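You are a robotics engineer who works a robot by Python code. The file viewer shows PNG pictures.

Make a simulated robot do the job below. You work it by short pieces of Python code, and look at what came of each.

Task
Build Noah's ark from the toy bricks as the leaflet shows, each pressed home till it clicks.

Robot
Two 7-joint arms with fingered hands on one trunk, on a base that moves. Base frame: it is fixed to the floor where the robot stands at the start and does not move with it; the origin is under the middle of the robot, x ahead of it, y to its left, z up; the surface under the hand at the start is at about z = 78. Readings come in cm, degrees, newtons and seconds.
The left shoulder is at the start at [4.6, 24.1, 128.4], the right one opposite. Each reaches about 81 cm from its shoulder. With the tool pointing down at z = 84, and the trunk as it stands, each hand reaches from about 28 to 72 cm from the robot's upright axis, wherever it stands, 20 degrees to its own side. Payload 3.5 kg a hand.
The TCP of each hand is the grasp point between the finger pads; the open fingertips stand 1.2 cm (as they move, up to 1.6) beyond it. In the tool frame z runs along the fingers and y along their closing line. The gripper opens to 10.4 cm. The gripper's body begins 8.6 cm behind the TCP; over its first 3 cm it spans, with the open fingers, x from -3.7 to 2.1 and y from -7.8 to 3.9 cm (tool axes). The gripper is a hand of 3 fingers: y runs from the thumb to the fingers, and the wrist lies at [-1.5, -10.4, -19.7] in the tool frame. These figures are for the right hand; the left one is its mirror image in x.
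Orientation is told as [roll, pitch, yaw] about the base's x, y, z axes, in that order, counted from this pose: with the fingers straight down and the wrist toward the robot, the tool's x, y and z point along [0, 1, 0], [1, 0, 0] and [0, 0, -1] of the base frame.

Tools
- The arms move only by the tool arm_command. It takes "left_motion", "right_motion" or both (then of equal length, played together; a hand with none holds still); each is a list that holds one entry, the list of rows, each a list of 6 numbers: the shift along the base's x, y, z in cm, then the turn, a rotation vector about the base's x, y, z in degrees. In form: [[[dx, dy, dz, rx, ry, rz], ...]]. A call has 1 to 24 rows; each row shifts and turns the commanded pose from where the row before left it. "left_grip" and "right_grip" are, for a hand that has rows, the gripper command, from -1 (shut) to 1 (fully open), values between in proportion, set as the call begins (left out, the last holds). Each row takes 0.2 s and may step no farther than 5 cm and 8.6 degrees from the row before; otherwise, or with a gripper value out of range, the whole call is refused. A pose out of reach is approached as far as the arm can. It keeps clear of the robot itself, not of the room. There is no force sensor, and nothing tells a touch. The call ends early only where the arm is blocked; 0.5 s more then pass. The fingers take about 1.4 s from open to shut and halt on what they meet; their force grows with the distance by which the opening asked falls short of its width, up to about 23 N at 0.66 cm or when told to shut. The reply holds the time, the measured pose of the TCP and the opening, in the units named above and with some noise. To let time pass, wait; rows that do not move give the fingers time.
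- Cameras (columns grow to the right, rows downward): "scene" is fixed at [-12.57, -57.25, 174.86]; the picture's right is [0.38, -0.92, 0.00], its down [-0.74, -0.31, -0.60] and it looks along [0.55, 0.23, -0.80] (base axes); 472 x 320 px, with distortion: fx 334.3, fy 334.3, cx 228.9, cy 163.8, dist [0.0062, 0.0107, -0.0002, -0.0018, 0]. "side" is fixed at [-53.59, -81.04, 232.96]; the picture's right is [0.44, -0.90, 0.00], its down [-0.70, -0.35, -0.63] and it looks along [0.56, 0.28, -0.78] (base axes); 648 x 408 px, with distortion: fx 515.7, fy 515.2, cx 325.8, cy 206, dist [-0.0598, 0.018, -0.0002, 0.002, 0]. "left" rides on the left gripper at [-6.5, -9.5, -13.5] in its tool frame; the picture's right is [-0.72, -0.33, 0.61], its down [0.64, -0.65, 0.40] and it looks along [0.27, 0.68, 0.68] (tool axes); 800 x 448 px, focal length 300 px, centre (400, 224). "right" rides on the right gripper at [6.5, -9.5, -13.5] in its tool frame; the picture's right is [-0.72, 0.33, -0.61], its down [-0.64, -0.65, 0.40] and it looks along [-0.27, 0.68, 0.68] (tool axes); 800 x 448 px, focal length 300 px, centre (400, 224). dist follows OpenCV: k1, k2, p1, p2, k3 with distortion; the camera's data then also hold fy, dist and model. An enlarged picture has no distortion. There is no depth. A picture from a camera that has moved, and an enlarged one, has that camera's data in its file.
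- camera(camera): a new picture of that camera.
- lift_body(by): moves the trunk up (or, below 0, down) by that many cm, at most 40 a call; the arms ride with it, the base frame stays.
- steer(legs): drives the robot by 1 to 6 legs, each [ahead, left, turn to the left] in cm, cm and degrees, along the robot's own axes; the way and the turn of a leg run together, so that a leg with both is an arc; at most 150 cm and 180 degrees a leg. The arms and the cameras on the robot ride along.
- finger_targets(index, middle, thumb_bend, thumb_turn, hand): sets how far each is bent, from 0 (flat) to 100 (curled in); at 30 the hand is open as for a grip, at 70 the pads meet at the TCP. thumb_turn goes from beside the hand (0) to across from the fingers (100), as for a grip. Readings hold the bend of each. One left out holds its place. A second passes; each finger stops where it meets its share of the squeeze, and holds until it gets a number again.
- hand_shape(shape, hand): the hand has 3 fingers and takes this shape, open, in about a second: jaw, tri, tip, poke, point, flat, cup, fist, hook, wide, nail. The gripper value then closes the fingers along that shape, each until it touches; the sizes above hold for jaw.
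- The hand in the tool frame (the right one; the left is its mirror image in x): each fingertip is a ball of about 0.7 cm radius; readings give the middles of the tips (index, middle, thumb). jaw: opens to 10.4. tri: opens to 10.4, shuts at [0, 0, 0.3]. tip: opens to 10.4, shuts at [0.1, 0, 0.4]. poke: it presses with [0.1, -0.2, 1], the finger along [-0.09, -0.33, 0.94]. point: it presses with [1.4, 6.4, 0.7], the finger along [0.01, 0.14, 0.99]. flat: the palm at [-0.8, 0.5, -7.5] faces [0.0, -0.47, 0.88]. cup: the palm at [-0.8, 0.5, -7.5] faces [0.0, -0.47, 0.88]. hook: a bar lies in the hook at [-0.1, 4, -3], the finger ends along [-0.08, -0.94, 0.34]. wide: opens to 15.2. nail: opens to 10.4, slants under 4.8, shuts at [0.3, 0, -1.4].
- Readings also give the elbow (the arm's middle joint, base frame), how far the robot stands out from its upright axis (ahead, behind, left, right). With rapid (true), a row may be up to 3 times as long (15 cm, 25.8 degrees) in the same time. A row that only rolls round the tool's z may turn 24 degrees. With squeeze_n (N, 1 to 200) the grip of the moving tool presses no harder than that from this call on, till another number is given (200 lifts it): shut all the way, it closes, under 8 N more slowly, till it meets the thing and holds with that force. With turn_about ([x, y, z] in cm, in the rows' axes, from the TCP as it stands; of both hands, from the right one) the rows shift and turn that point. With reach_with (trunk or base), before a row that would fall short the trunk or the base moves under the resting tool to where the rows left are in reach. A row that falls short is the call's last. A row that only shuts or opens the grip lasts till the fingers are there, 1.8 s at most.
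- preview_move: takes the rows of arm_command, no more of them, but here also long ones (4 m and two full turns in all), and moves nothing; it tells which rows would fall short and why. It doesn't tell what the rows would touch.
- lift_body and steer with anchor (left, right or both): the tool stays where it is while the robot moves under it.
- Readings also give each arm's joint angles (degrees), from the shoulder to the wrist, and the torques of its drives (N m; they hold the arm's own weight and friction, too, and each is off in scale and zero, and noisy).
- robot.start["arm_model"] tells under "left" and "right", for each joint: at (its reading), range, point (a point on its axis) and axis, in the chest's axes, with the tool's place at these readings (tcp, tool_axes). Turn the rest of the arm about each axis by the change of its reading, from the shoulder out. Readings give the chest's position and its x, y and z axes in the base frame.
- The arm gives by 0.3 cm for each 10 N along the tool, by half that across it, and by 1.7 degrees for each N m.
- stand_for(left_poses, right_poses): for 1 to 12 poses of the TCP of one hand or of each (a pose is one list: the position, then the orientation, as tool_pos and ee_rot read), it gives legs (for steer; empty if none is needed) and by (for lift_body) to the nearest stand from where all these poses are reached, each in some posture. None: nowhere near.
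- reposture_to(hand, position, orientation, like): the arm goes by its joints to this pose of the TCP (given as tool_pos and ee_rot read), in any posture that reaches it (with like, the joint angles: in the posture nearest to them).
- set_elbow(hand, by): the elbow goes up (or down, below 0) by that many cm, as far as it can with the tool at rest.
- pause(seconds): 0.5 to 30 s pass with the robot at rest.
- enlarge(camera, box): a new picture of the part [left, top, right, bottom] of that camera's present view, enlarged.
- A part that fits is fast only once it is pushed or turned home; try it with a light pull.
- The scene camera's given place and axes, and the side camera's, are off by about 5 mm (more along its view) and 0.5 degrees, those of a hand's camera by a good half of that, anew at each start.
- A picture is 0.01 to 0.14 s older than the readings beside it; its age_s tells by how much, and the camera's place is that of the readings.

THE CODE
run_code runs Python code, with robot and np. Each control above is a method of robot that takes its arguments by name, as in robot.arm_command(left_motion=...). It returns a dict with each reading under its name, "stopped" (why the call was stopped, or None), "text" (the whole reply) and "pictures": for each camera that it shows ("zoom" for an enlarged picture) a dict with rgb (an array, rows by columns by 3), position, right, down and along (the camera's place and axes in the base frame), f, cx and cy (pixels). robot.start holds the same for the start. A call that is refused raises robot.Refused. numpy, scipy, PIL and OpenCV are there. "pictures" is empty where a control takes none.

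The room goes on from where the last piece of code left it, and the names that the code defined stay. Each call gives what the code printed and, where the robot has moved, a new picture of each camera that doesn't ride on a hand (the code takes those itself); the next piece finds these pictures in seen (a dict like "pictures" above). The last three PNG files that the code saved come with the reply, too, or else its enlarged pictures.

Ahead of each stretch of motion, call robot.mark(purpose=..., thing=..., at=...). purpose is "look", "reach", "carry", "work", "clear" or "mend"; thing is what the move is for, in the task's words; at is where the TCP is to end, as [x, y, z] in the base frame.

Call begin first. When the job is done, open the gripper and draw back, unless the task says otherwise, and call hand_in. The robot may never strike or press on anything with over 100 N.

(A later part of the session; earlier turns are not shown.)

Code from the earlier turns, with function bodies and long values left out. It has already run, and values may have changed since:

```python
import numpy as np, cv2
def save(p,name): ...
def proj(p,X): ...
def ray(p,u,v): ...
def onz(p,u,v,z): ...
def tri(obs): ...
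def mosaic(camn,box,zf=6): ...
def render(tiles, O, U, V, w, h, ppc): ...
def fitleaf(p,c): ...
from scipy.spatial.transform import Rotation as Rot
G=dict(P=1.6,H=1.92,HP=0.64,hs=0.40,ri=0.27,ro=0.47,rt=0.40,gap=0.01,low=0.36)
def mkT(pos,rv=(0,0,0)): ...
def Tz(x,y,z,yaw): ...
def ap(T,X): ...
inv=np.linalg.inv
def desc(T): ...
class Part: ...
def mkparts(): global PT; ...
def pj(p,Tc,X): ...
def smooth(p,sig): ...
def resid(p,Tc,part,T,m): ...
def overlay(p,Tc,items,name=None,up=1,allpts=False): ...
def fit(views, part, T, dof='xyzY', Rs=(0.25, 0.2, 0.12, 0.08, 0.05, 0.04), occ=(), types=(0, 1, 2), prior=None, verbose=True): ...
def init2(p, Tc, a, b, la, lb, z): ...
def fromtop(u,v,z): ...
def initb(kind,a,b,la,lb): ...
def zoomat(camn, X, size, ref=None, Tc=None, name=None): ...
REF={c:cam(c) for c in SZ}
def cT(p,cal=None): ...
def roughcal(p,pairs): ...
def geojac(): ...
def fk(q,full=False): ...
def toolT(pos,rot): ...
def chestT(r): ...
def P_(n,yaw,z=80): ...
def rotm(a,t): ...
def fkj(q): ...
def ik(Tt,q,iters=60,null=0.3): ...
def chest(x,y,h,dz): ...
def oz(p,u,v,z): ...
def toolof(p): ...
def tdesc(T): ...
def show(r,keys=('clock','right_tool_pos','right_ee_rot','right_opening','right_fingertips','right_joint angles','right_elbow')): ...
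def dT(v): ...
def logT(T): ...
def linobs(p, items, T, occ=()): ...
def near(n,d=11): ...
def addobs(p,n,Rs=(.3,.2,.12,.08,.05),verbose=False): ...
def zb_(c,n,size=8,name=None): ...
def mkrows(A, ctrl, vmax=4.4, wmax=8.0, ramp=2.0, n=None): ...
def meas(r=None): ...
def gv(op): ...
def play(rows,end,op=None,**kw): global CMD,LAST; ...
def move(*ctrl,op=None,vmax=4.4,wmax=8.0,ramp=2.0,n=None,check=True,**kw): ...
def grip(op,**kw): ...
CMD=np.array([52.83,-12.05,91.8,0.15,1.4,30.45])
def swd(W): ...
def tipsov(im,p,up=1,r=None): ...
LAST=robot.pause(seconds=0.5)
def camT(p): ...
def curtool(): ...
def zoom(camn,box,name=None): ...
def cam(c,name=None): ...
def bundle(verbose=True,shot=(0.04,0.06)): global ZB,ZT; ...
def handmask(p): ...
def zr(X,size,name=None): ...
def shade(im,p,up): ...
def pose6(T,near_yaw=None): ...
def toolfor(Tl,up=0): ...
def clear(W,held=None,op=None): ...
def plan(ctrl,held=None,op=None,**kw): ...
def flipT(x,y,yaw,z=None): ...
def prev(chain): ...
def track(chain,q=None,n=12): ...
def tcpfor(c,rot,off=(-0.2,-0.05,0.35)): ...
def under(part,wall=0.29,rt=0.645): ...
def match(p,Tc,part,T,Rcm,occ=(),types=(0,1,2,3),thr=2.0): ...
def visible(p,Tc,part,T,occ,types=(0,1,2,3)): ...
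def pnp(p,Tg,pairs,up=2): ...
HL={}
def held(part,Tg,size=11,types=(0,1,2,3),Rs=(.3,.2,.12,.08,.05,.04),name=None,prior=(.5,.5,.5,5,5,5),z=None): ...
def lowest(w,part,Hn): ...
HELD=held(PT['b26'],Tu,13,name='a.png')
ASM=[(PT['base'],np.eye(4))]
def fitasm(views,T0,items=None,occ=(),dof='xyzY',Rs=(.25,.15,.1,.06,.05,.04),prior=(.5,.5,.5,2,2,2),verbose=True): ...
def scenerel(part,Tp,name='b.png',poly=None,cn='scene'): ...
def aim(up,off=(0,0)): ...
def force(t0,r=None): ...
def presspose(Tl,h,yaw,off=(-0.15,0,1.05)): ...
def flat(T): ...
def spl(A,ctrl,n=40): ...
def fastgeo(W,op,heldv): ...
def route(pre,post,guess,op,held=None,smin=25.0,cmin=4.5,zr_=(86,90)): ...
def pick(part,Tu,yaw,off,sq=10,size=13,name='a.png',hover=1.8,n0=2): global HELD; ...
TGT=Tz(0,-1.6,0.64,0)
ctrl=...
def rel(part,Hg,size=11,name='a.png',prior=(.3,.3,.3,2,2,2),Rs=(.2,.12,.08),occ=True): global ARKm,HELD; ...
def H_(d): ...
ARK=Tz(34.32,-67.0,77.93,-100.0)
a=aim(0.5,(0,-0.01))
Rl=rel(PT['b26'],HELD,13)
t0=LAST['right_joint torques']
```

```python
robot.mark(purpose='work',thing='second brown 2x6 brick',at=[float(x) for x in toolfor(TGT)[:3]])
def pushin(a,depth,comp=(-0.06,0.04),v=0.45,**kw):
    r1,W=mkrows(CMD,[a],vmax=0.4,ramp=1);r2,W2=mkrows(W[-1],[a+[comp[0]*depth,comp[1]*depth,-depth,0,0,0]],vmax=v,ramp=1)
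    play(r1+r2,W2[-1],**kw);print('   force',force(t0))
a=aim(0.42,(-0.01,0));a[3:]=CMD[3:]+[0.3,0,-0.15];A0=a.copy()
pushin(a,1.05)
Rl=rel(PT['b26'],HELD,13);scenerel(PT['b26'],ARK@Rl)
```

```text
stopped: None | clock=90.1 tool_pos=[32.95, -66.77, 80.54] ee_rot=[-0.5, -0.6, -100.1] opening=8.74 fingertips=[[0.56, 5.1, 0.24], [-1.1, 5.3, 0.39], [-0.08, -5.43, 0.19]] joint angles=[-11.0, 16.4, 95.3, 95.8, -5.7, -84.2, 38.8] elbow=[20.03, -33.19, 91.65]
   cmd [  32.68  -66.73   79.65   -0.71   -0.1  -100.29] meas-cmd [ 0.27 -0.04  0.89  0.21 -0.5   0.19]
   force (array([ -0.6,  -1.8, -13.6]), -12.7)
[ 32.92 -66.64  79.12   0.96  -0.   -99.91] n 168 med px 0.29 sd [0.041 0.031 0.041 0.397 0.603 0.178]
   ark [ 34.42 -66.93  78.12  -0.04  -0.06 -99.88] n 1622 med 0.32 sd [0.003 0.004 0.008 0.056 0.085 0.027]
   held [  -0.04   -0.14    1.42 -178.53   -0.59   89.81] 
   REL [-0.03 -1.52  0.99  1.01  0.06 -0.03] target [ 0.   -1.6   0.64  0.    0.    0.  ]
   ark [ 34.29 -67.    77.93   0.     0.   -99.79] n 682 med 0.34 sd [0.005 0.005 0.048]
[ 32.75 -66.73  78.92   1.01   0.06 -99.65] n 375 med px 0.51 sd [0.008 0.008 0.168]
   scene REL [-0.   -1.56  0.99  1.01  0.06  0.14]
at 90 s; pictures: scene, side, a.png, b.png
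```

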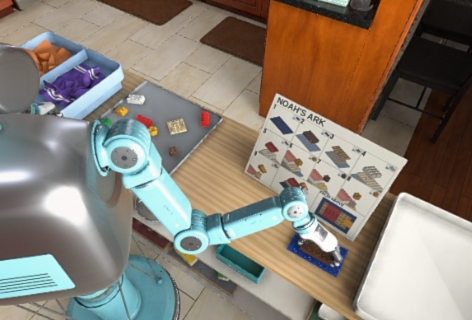

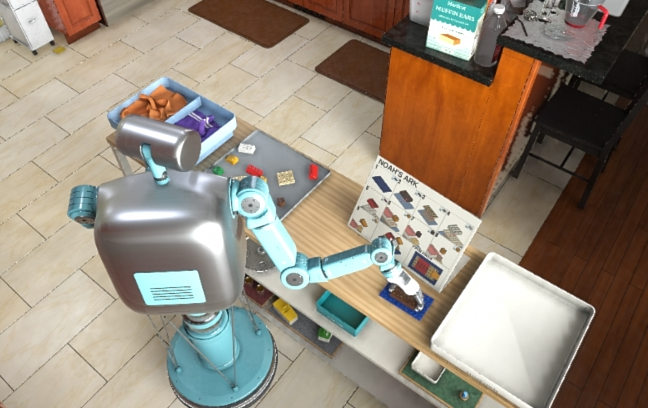

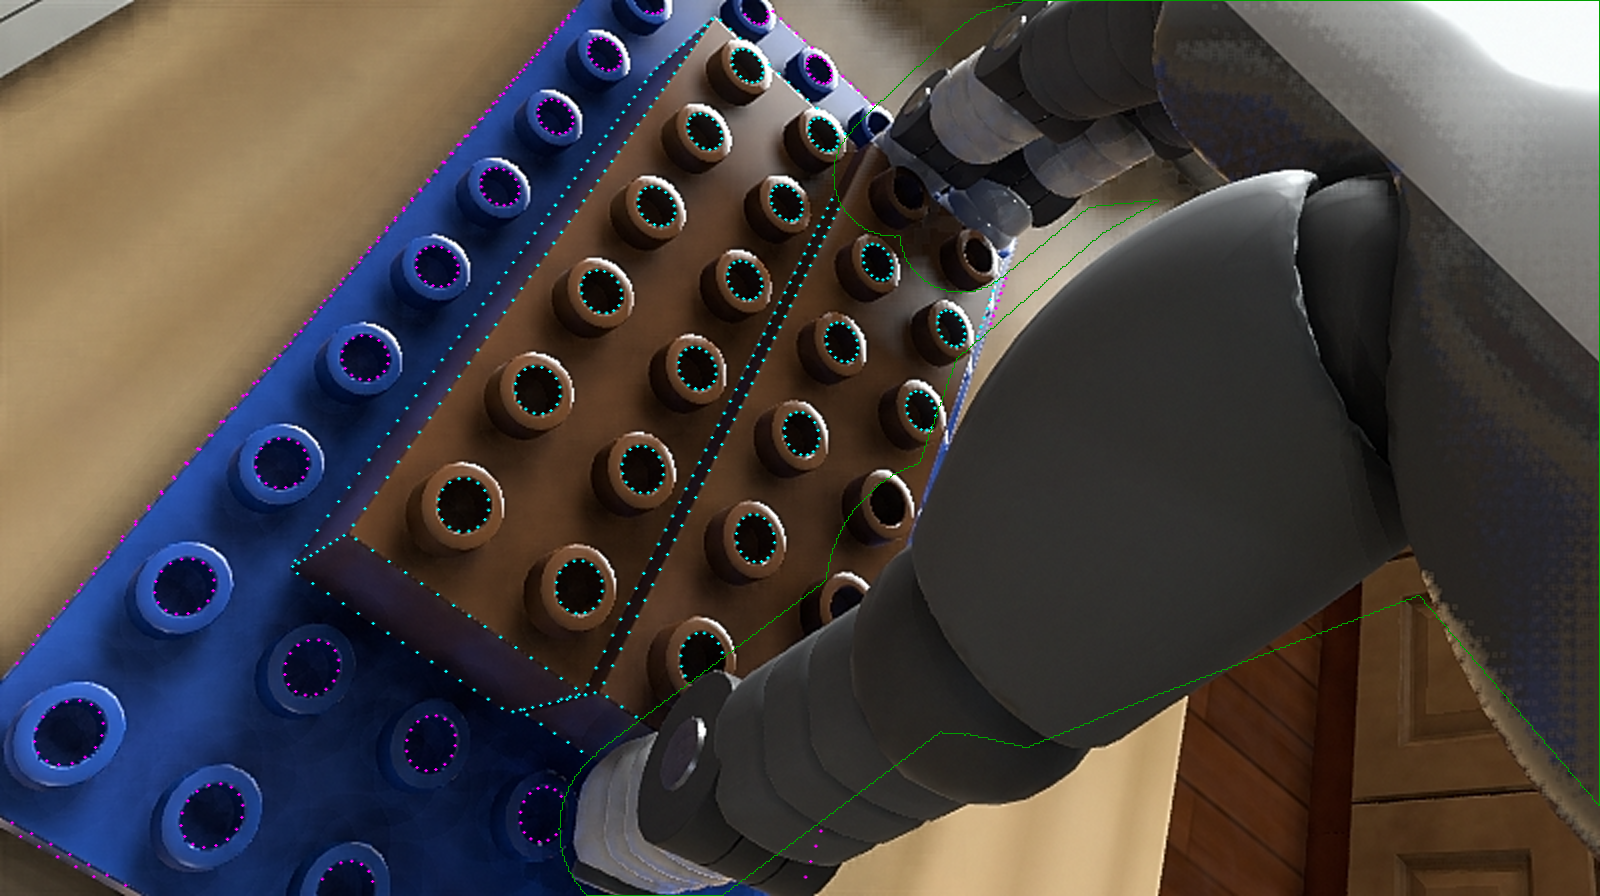

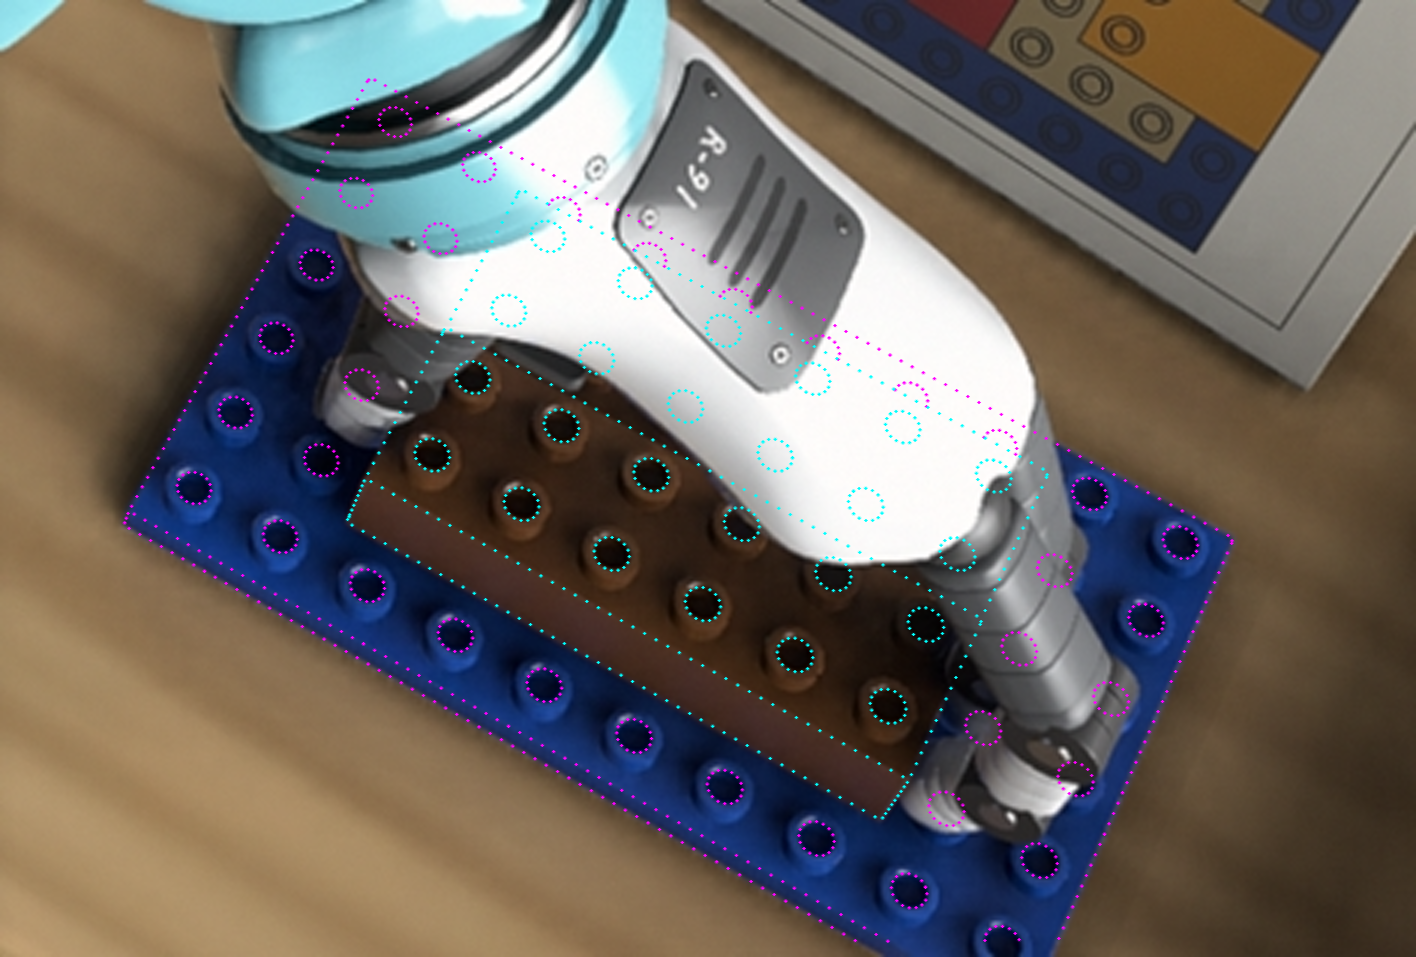

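```python
def release(op,zc,up,nz=5):
    # ease off the push, open, and rise
    u=CMD.copy();u[:2]=A0[:2];u[2]=zc
    move(u,vmax=0.8,ramp=1,check=False)
    r2,W=mkrows(CMD,up,vmax=2);play([[0.]*6]*nz+r2,W[-1],op)
ARK=Tz(34.33,-66.98,77.97,-99.82)
Pp=presspose(TGT,G['H'],0,(-0.25,-0.1,1.05))
release(10.4,80.5,[[*A0[:2],82.3,*A0[3:]],Pp+[-0.1,0.05,1.2,0,0,0]])
play([[0.]*6]*7,CMD,0.2,squeeze_n=200)
Rl=rel(PT['b26'],inv(curtool())@ARK@Tz(0,0,.35,0)@TGT,13);t0=LAST['right_joint torques']
```

```text
stopped: None | clock=90.9 tool_pos=[32.89, -66.85, 80.5] ee_rot=[-0.8, -0.3, -100.3] opening=8.73 fingertips=[[0.65, 5.23, 0.32], [-1.1, 5.3, 0.39], [-0.1, -5.36, 0.18]] joint angles=[-11.0, 16.6, 95.3, 96.0, -5.7, -84.9, 38.6] elbow=[19.82, -33.23, 91.65]
   cmd [  32.74  -66.77   80.5    -0.71   -0.1  -100.29] meas-cmd [ 0.15 -0.08  0.   -0.09 -0.2  -0.01]
stopped: None | clock=97.7 tool_pos=[33.11, -66.82, 83.27] ee_rot=[-0.3, 0.0, -100.2] opening=9.72 fingertips=[[0.58, 5.85, 0.23], [-1.1, 5.8, 0.37], [0.05, -5.98, 0.08]] joint angles=[-12.6, 18.4, 96.2, 98.7, -3.8, -89.6, 38.2] elbow=[19.66, -34.45, 92.49]
   cmd [ 32.88 -66.8   83.16   0.     0.   -99.82] meas-cmd [ 0.23 -0.02  0.11 -0.3   0.   -0.38]
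stopped: None | clock=104.5 tool_pos=[33.11, -66.82, 83.25] ee_rot=[-0.3, 0.1, -100.2] opening=1.75 fingertips=[[0.56, 4.89, 0.36], [-1.1, 0.05, 0.34], [0.14, -0.05, 0.06]] joint angles=[-12.6, 18.4, 96.2, 98.7, -3.8, -89.6, 38.2] elbow=[19.66, -34.45, 92.49]
   cmd [ 32.88 -66.8   83.16   0.     0.   -99.82] meas-cmd [ 0.23 -0.02  0.09 -0.3   0.1  -0.38]
[ 32.9  -66.58  79.04   0.15  -0.01 -99.95] n 280 med px 0.34 sd [0.025 0.012 0.026 0.166 0.43  0.102]
   ark [ 34.44 -66.87  78.05   0.09  -0.03 -99.97] n 1807 med 0.34 sd [0.003 0.004 0.008 0.057 0.075 0.026]
   held [  -0.23   -0.19    4.22 -179.55    0.11   89.75] 
   REL [-0.02 -1.57  0.99  0.06  0.02  0.02] target [ 0.   -1.6   0.64  0.    0.    0.  ]
at 105 s; pictures: scene, side, a.png
```

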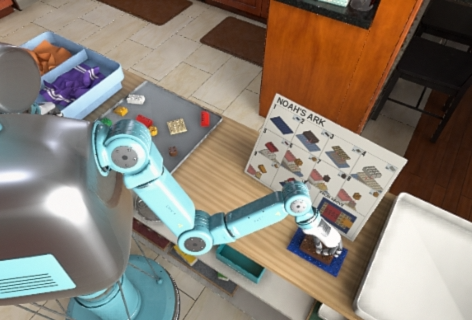

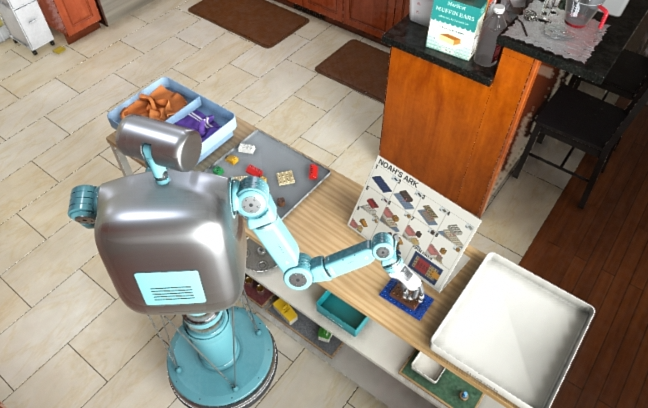

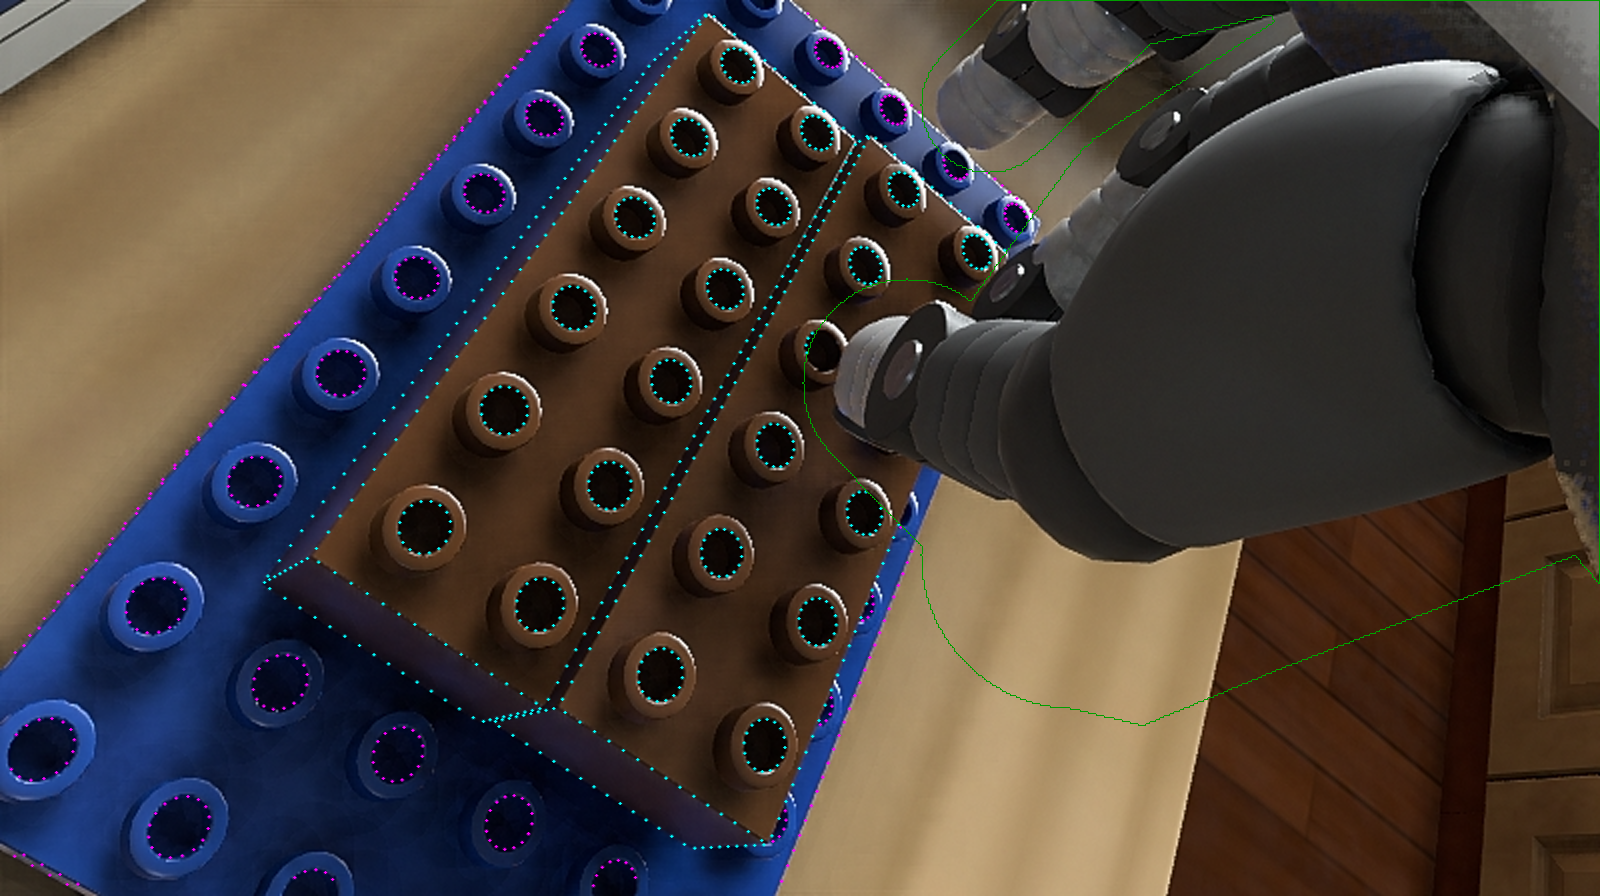

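```python
print(LAST['text']);z=zoomat('scene',ap(ARK,[0,0,4]),15,Tc=cT(REF['scene']));save(cv2.resize(z['rgb'],None,fx=3,fy=3,interpolation=cv2.INTER_CUBIC),'b.png');cam('right','r.png');
```

```text
clock: 104.5
left_tool_pos: [35.51, 24.46, 92.18]
left_ee_rot: [0.1, 0.1, 30.3]
left_opening: 10.36
left_shape: jaw
left_bend: [30.0, 30.0, 30.0, 97.0]
left_fingertips: [[-0.58, 5.77, 0.31], [1.13, 5.9, 0.42], [0.03, -5.95, 0.2]]
left_joint angles: [21.9, -7.4, -34.8, 132.6, -21.0, -115.3, 21.3]
left_joint torques: [5.6, -4.05, -0.6, 2.96, -0.2, 0.46, -0.03]
left_elbow: [8.79, 22.75, 90.03]
right_tool_pos: [33.11, -66.82, 83.25]
right_ee_rot: [-0.3, 0.1, -100.2]
right_opening: 1.75
right_shape: jaw
right_bend: [38.0, 72.0, 70.0, 100.0]
right_fingertips: [[0.56, 4.89, 0.36], [-1.1, 0.05, 0.34], [0.14, -0.05, 0.06]]
right_joint angles: [-12.6, 18.4, 96.2, 98.7, -3.8, -89.6, 38.2]
right_joint torques: [-4.14, 9.4, 2.49, 5.57, -0.3, 0.43, -0.03]
right_elbow: [19.66, -34.45, 92.49]
right joints allow a turn about the tool's z of: [110.0, -140.0]
trunk travel left (down, up): [-27.9, 47.5]
robot x, y, heading: [3.83, -1.51, 30.5]
stands out: [48.1, 24.0, 30.0, 76.6]
chest position: [8.5, 1.21, 118.4]
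chest axes: [[0.8538, 0.5002, -0.1446], [-0.5055, 0.8628, 0.0], [0.1248, 0.0731, 0.9895]]
at 107 s; pictures: b.png, r.png
```

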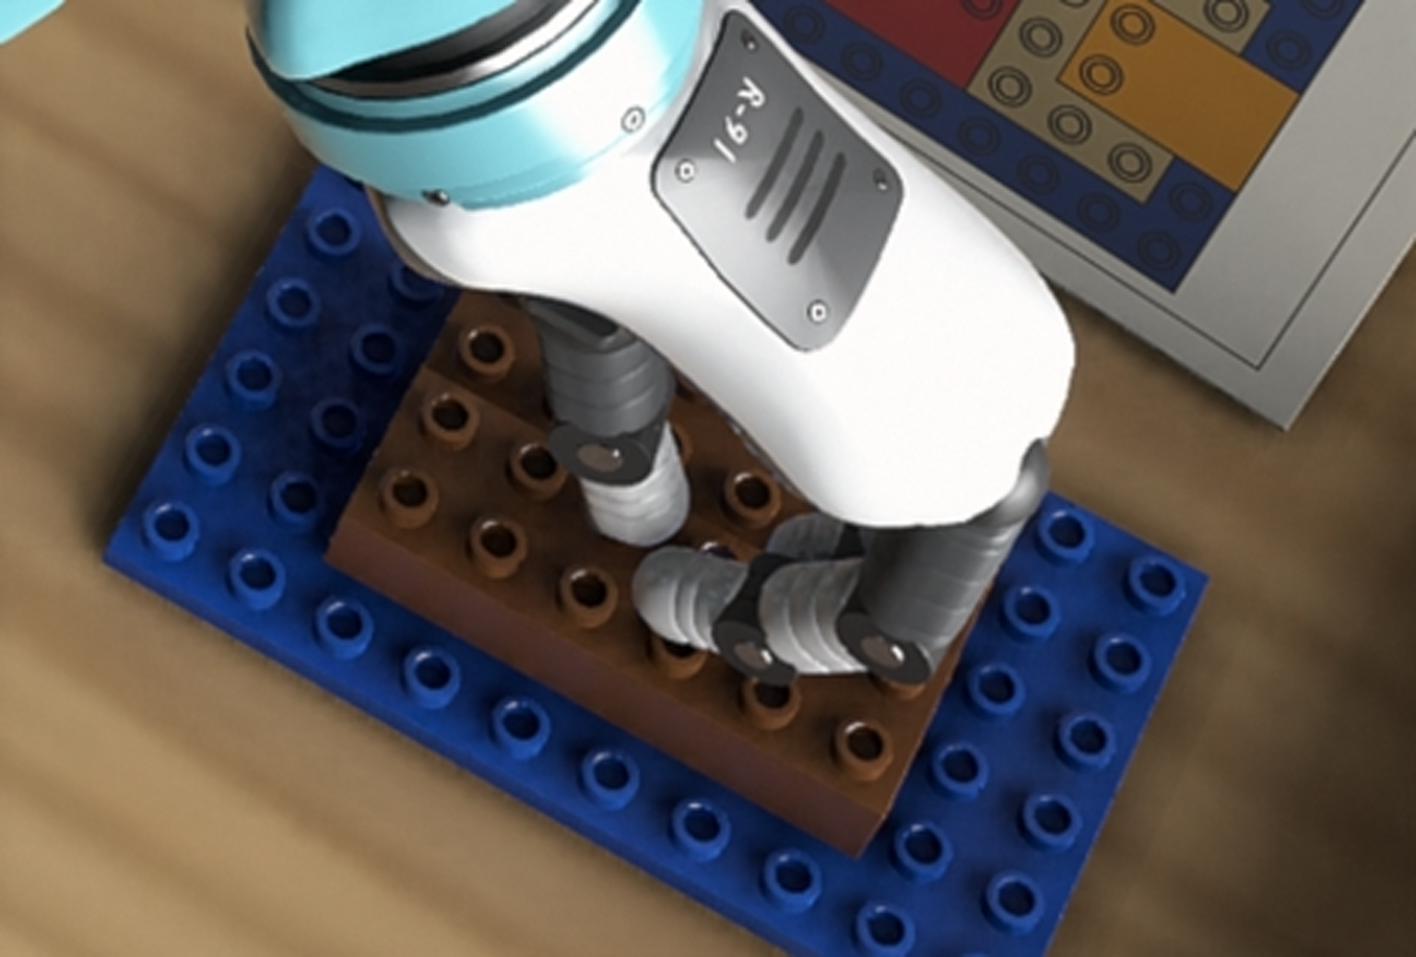

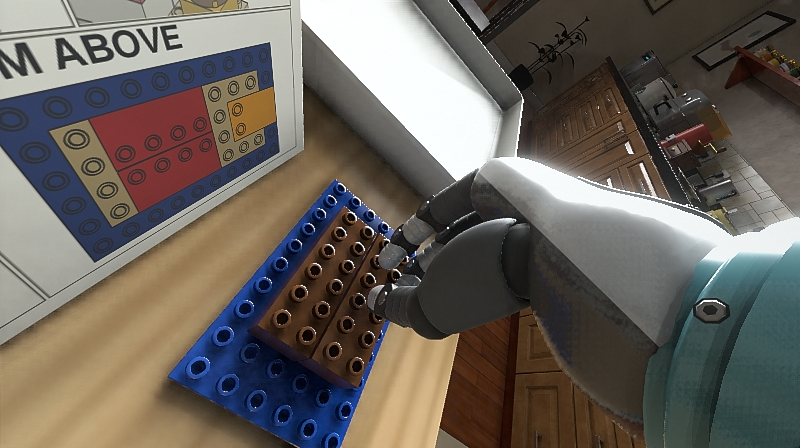

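```python
grip(0.0)
def toppress(Tl,h,yaw,depth,off=(-0.22,-0.1,1.05),comp=(-0.07,0.04),v=0.6):
    err=meas()-CMD;a=presspose(Tl,h,yaw,off)-err*[1,1,0,1,1,1];a[5]=CMD[5]+(a[5]-CMD[5]+180)%360-180
    r1,W=mkrows(CMD,[a+[0,0,0.45,0,0,0]],vmax=0.7,ramp=1);r2,W2=mkrows(W[-1],[a+[comp[0]*depth,comp[1]*depth,-depth,0,0,0]],vmax=v,ramp=1)
    play(r1+r2,W2[-1]);print('   force',force(t0));return a
if LAST['right_fingertips'][0][1]<1.2:
    ARK=flat(ARKm);t0=LAST['right_joint torques']
    A0=toppress(TGT,G['H'],0,2.9)
    Rl=rel(PT['b26'],inv(curtool())@ARK@Tz(0,0,.1,0)@TGT,13,Rs=(.3,.2,.1))
```

```text
stopped: None | clock=107.4 tool_pos=[33.1, -66.82, 83.25] ee_rot=[-0.3, 0.1, -100.2] opening=0.04 fingertips=[[0.58, 0.59, 0.29], [-1.04, 0.29, 0.41], [-0.05, -0.89, 0.38]] joint angles=[-12.6, 18.4, 96.2, 98.7, -3.8, -89.6, 38.2] elbow=[19.66, -34.45, 92.49]
   cmd [ 32.88 -66.8   83.16   0.     0.   -99.82] meas-cmd [ 0.22 -0.02  0.09 -0.3   0.1  -0.38]
stopped: None | clock=109.5 tool_pos=[33.07, -66.75, 82.0] ee_rot=[1.4, -1.8, -99.3] opening=0.03 fingertips=[[0.17, 0.41, 0.23], [-0.98, -0.17, 0.24], [-0.12, -0.36, 0.14]] joint angles=[-11.7, 16.2, 96.0, 97.9, -4.0, -84.0, 38.7] elbow=[19.56, -33.42, 91.93]
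   cmd [ 32.64 -66.59  79.13   0.3   -0.1  -99.59] meas-cmd [ 0.43 -0.16  2.87  1.1  -1.7   0.29]
   force (array([  1.5,  -6.5, -47.1]), -43.2)
[ 32.87 -66.6   78.66  -1.17  -0.02 -99.59] n 180 med px 0.48 sd [0.043 0.028 0.04  0.271 0.654 0.183]
   ark [ 34.43 -66.87  77.99  -0.03  -0.05 -99.85] n 1790 med 0.33 sd [0.003 0.004 0.008 0.054 0.074 0.025]
   held [ -0.3   -0.22   3.33 177.42  -1.78  90.33] 
   REL [ 0.   -1.58  0.67 -1.15  0.04  0.26] target [ 0.   -1.6   0.64  0.    0.    0.  ]
at 109 s; pictures: scene, side, a.png
```

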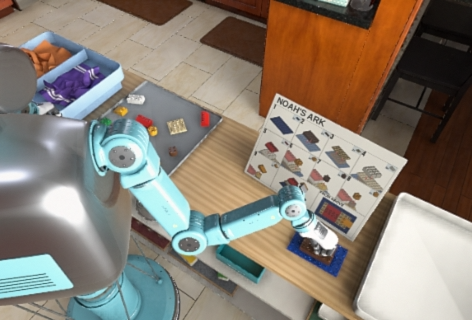

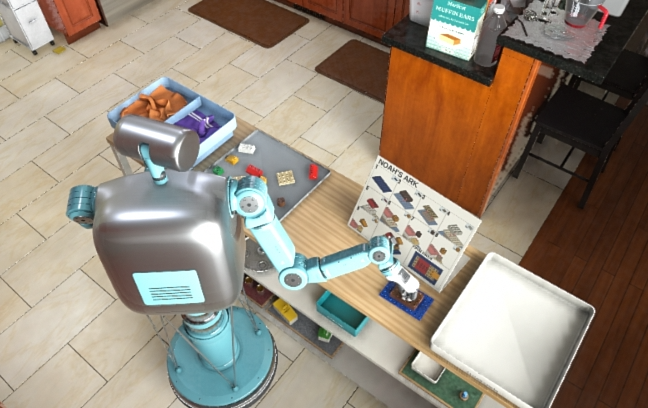

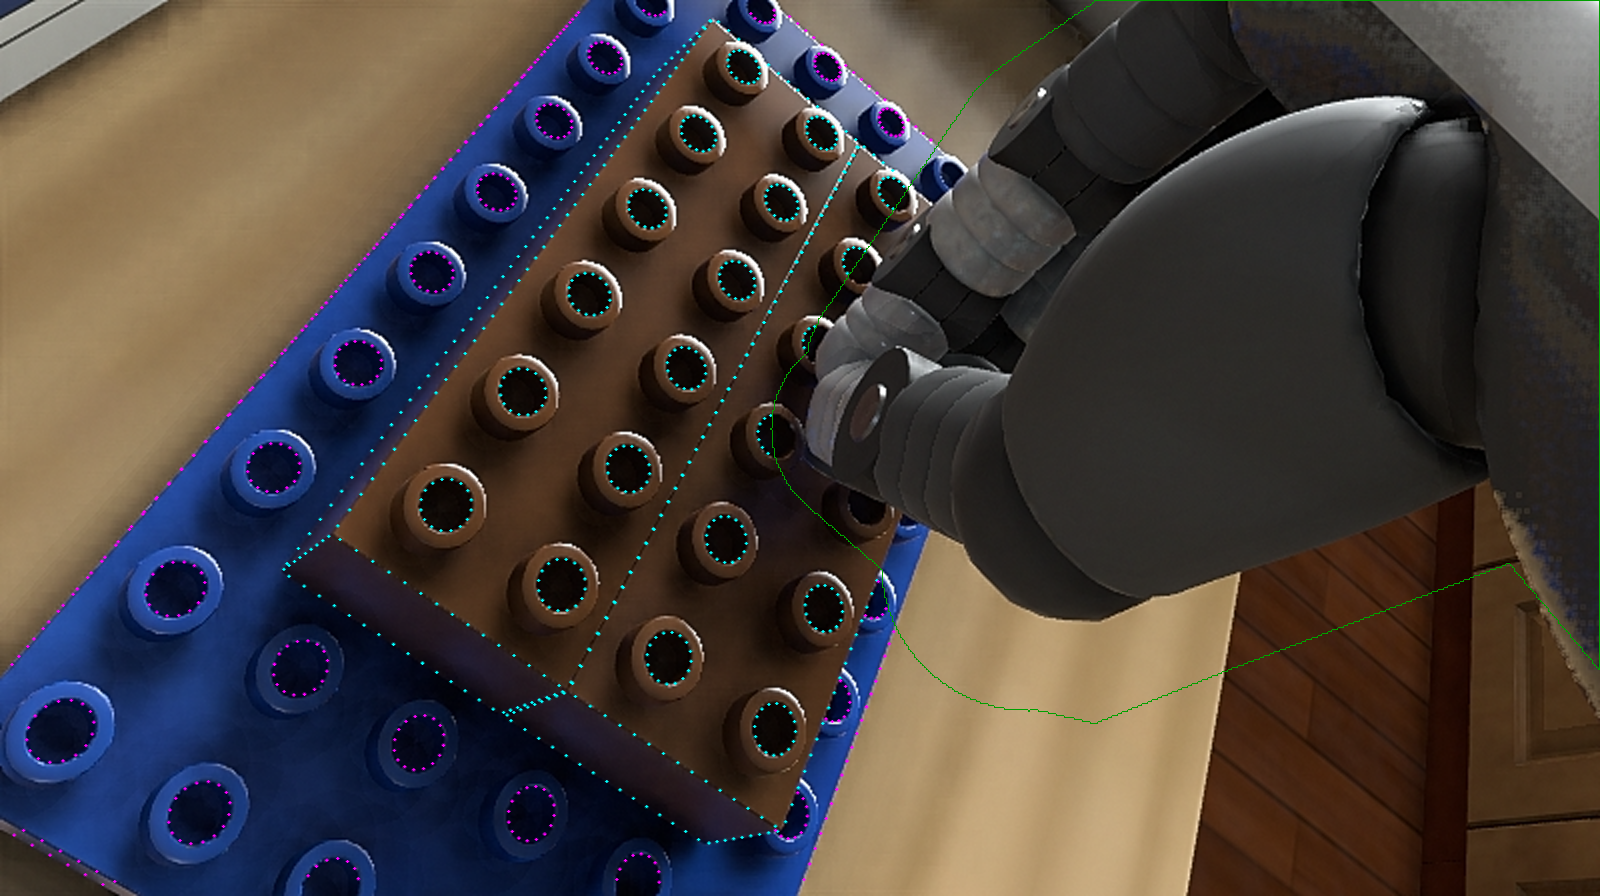

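```python
def seat(part,Tl,views,Ta,others=None,label=''):
    oc=[(q,Ta@Tq) for q,Tq in (ASM if others is None else others)]
    T=fit(views,part,Ta@Tl,dof='zRP',types=(0,1),Rs=(.1,.06,.05,.04),occ=oc,prior=(1,1,1,5,5,5),verbose=False);Rl=inv(Ta)@T
    g=ap(Rl,np.c_[part.studs if part.kind!='slope' else part.V[:,:2]*.7,np.zeros(len(part.studs) if part.kind!='slope' else len(part.V))])[:,2]-Tl[2,3]
    print('   seat',label,desc(Rl),'gap min/max',np.round([g.min(),g.max()],3));return g
v=[(HL['z'],cT(HL['z']))]
seat(PT['b26'],TGT,v,ARKm,label='B');seat(*ASM[1],v,ARKm,others=[ASM[0]],label='A')
z=zoomat('scene',ap(ARK,[0,0,2]),11,Tc=cT(REF['scene']));Ta=fitasm([(z,cT(z))],ARK,items=ASM[:1],occ=[(PT['b26'],ARK@TGT),(PT['b26'],ARK@ASM[1][1])],dof='xyY')
seat(PT['b26'],TGT,[(z,cT(z))],Ta,label='B scene');save(cv2.resize(z['rgb'],None,fx=3,fy=3,interpolation=cv2.INTER_CUBIC),'b.png')
z=zoomat('right',ap(ARKm,[-4.8,0,1.8]),4.5,Tc=cT(REF['right']));save(cv2.resize(np.clip((z['rgb']/255.)**0.6*255,0,255).astype(np.uint8),None,fx=2,fy=2,interpolation=cv2.INTER_CUBIC),'a.png')
```

```text
seat B [ 0.   -1.6   0.68 -1.63  0.03  0.  ] gap min/max [0.018 0.068]
   seat A [ 0.    1.6   0.65 -0.05  0.    0.  ] gap min/max [0.005 0.007]
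   ark [ 34.25 -66.94  78.05   0.     0.   -99.83] n 697 med 0.22 sd [0.004 0.005 0.042]
   seat B scene [ 0.   -1.6   0.67 -1.76  0.06 -0.  ] gap min/max [-0.003  0.055]
at 109 s; pictures: b.png, a.png
```

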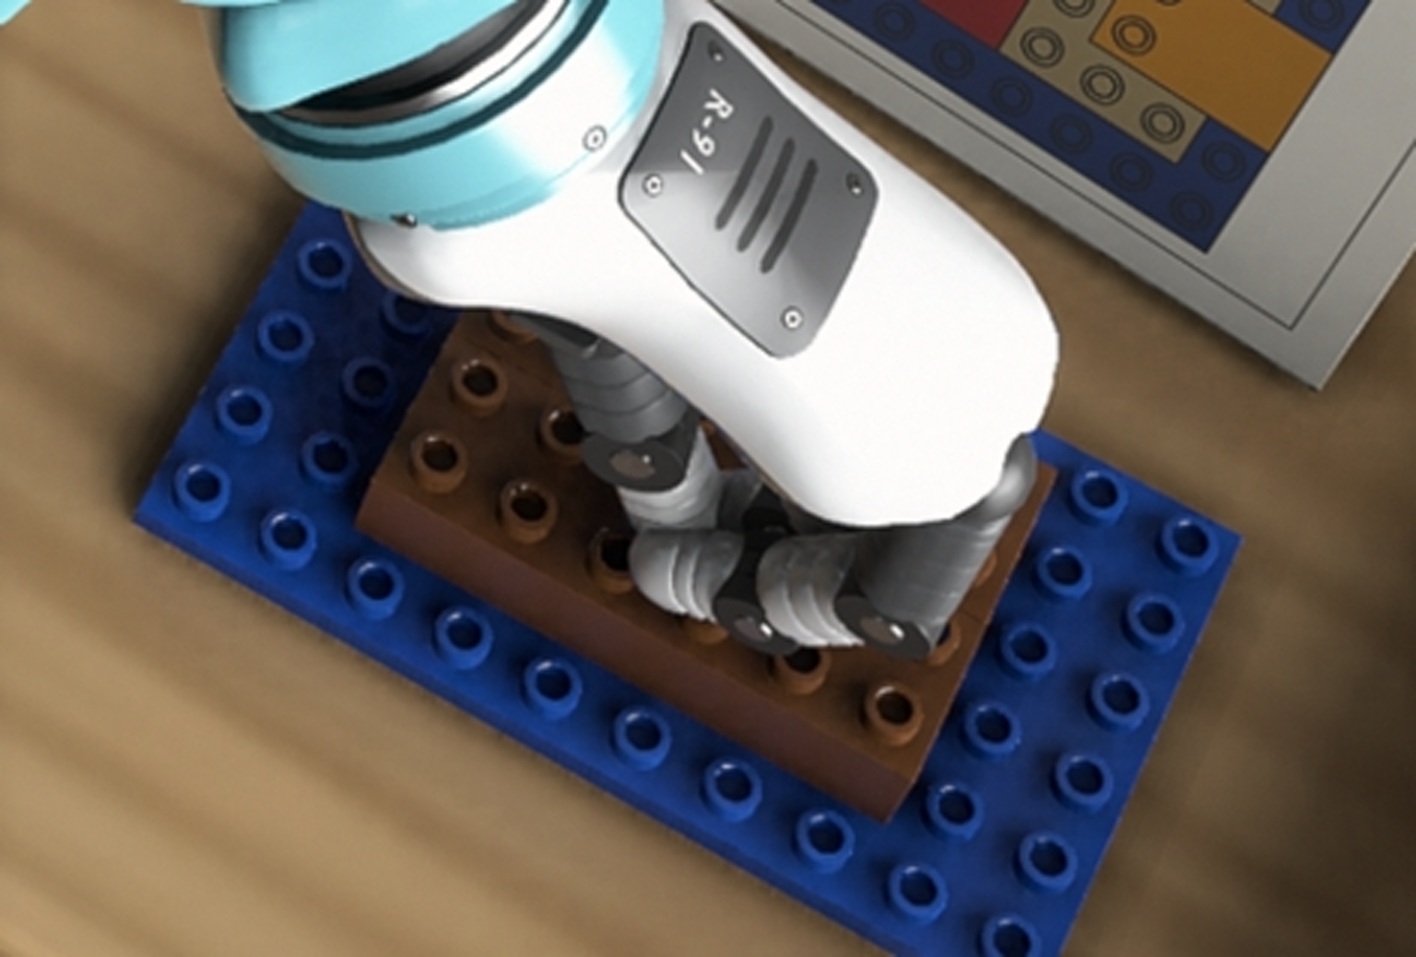

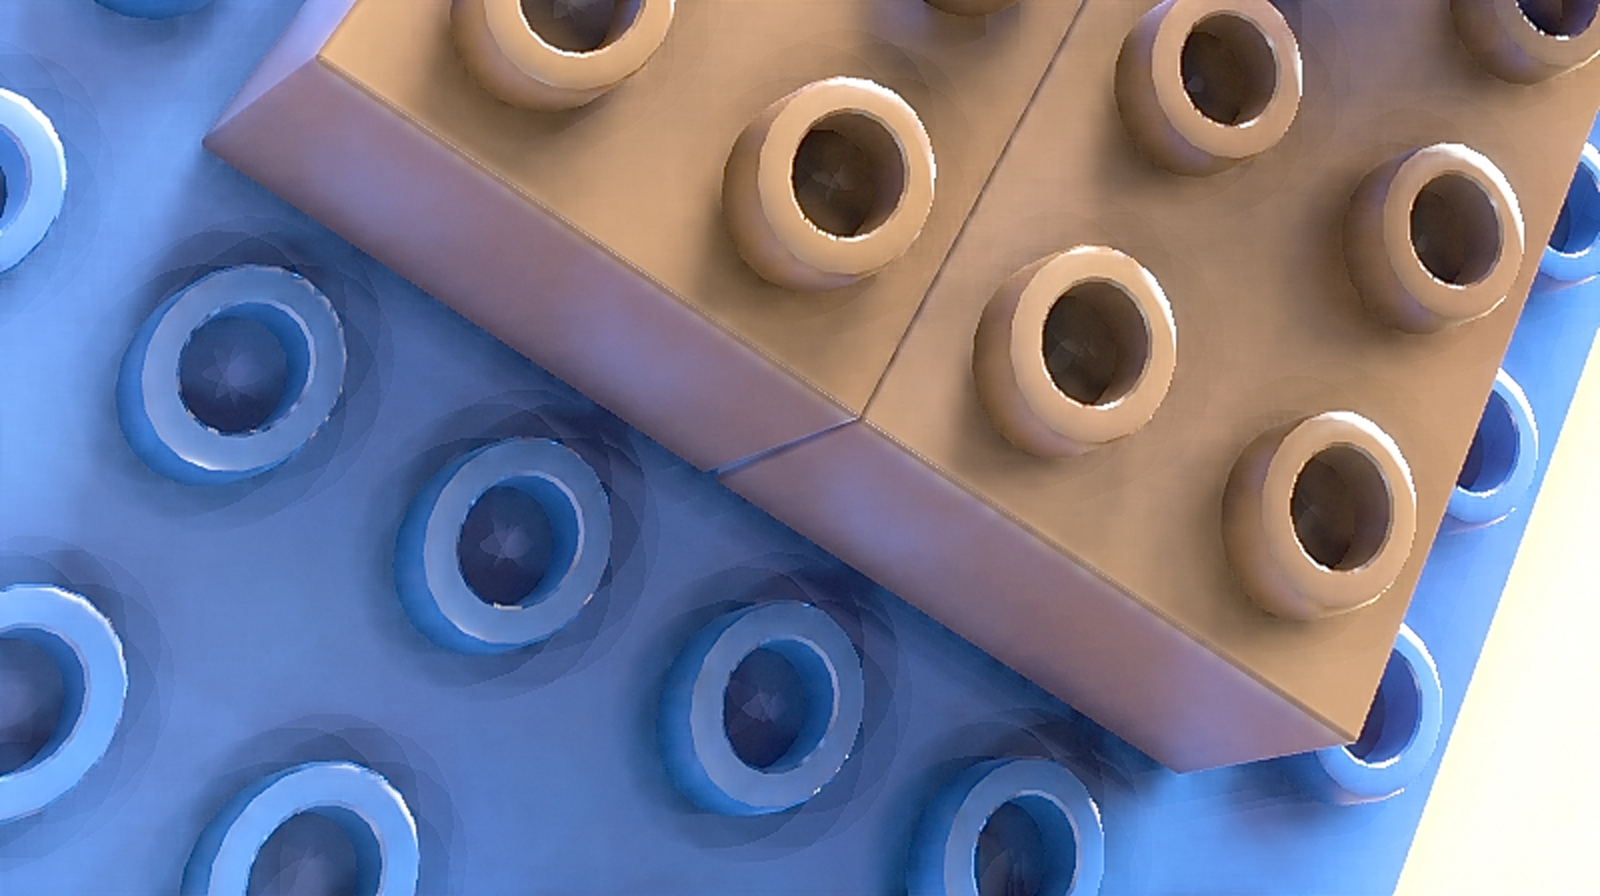

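```python
move(CMD+[-0.35,0.06,-0.35,0,0,0],vmax=0.2,ramp=1,check=False);print(force(t0))
Rl=rel(PT['b26'],inv(curtool())@ARK@TGT,13);v=[(HL['z'],cT(HL['z']))]
seat(PT['b26'],TGT,v,ARKm,label='B');seat(*ASM[1],v,ARKm,others=[ASM[0]],label='A')
def closeup(Xl,size,name,T=None,cn='right'):
    z=zoomat(cn,ap(ARKm if T is None else T,Xl),size,Tc=cT(REF[cn]));k=2 if cn=='right' else 3;save(cv2.resize(np.clip((z['rgb']/255.)**0.7*255,0,255).astype(np.uint8),None,fx=k,fy=k,interpolation=cv2.INTER_CUBIC),name)
closeup([-4.8,0,1.8],4.5,'b.png')
```

```text
stopped: stopped in row 1 (right hand): the arm was blocked; the commanded pose is now the measured one | clock=110.0 tool_pos=[33.04, -67.2, 82.04] ee_rot=[1.4, -1.4, -99.5] opening=0.02 fingertips=[[0.53, 0.42, 0.33], [-0.98, -0.17, 0.24], [0.06, -0.44, 0.1]] joint angles=[-11.9, 16.5, 96.4, 98.1, -3.7, -84.6, 38.4] elbow=[19.49, -33.51, 91.83]
   cmd [ 32.29 -66.53  78.78   0.3   -0.1  -99.59] meas-cmd [ 0.75 -0.67  3.26  1.1  -1.3   0.09]
clock: 110.0
left_tool_pos: [35.54, 24.48, 92.1]
left_ee_rot: [-0.1, 0.1, 30.3]
left_opening: 10.36
left_shape: jaw
left_bend: [30.0, 30.0, 30.0, 97.0]
left_fingertips: [[-0.58, 5.77, 0.31], [1.13, 5.9, 0.42], [0.03, -5.95, 0.2]]
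left_joint angles: [21.9, -7.5, -34.9, 132.7, -21.0, -115.4, 21.3]
left_joint torques: [5.92, -3.62, -0.48, 3.04, -0.2, 0.41, -0.04]
left_elbow: [9.27, 22.95, 89.89]
right_tool_pos: [33.04, -67.2, 82.04]
right_ee_rot: [1.4, -1.4, -99.5]
right_opening: 0.02
right_shape: jaw
right_bend: [71.0, 72.0, 70.0, 100.0]
right_fingertips: [[0.53, 0.42, 0.33], [-0.98, -0.17, 0.24], [0.06, -0.44, 0.1]]
right_joint angles: [-11.9, 16.5, 96.4, 98.1, -3.7, -84.6, 38.4]
right_joint torques: [-2.13, 6.92, 0.8, 3.86, 0.31, 0.03, -0.01]
right_elbow: [19.49, -33.51, 91.83]
right joints allow a turn about the tool's z of: [110.0, -140.0]
trunk travel left (down, up): [-27.9, 47.5]
robot x, y, heading: [3.84, -1.54, 30.4]
stands out: [48.1, 24.0, 30.1, 75.3]
chest position: [8.34, 1.17, 118.43]
chest axes: [[0.8539, 0.4998, -0.145], [-0.5052, 0.863, -0.001], [0.1246, 0.0741, 0.9894]]
stopped in row 1 (right hand): the arm was blocked; the commanded pose is now the measured one
(array([ 2. ,  1.2, -6.4]), -6.4)
[  32.76  -66.57   78.68   -0.74    0.32 -100.04] n 194 med px 0.45 sd [0.035 0.013 0.049 0.252 0.51  0.137]
   ark [ 34.32 -66.85  78.02   0.01   0.09 -99.99] n 1748 med 0.34 sd [0.003 0.004 0.008 0.055 0.076 0.026]
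   held [ -0.46  -0.66   3.33 177.84  -1.7   90.58] 
   REL [-0.01 -1.59  0.66 -0.75  0.23 -0.05] target [ 0.   -1.6   0.64  0.    0.    0.  ]
   seat B [-0.   -1.6   0.65 -1.03  0.21 -0.  ] gap min/max [-0.023  0.035]
   seat A [-0.    1.6   0.65 -0.03  0.02 -0.  ] gap min/max [0.004 0.008]
at 110 s; pictures: scene, side, a.png, b.png
```

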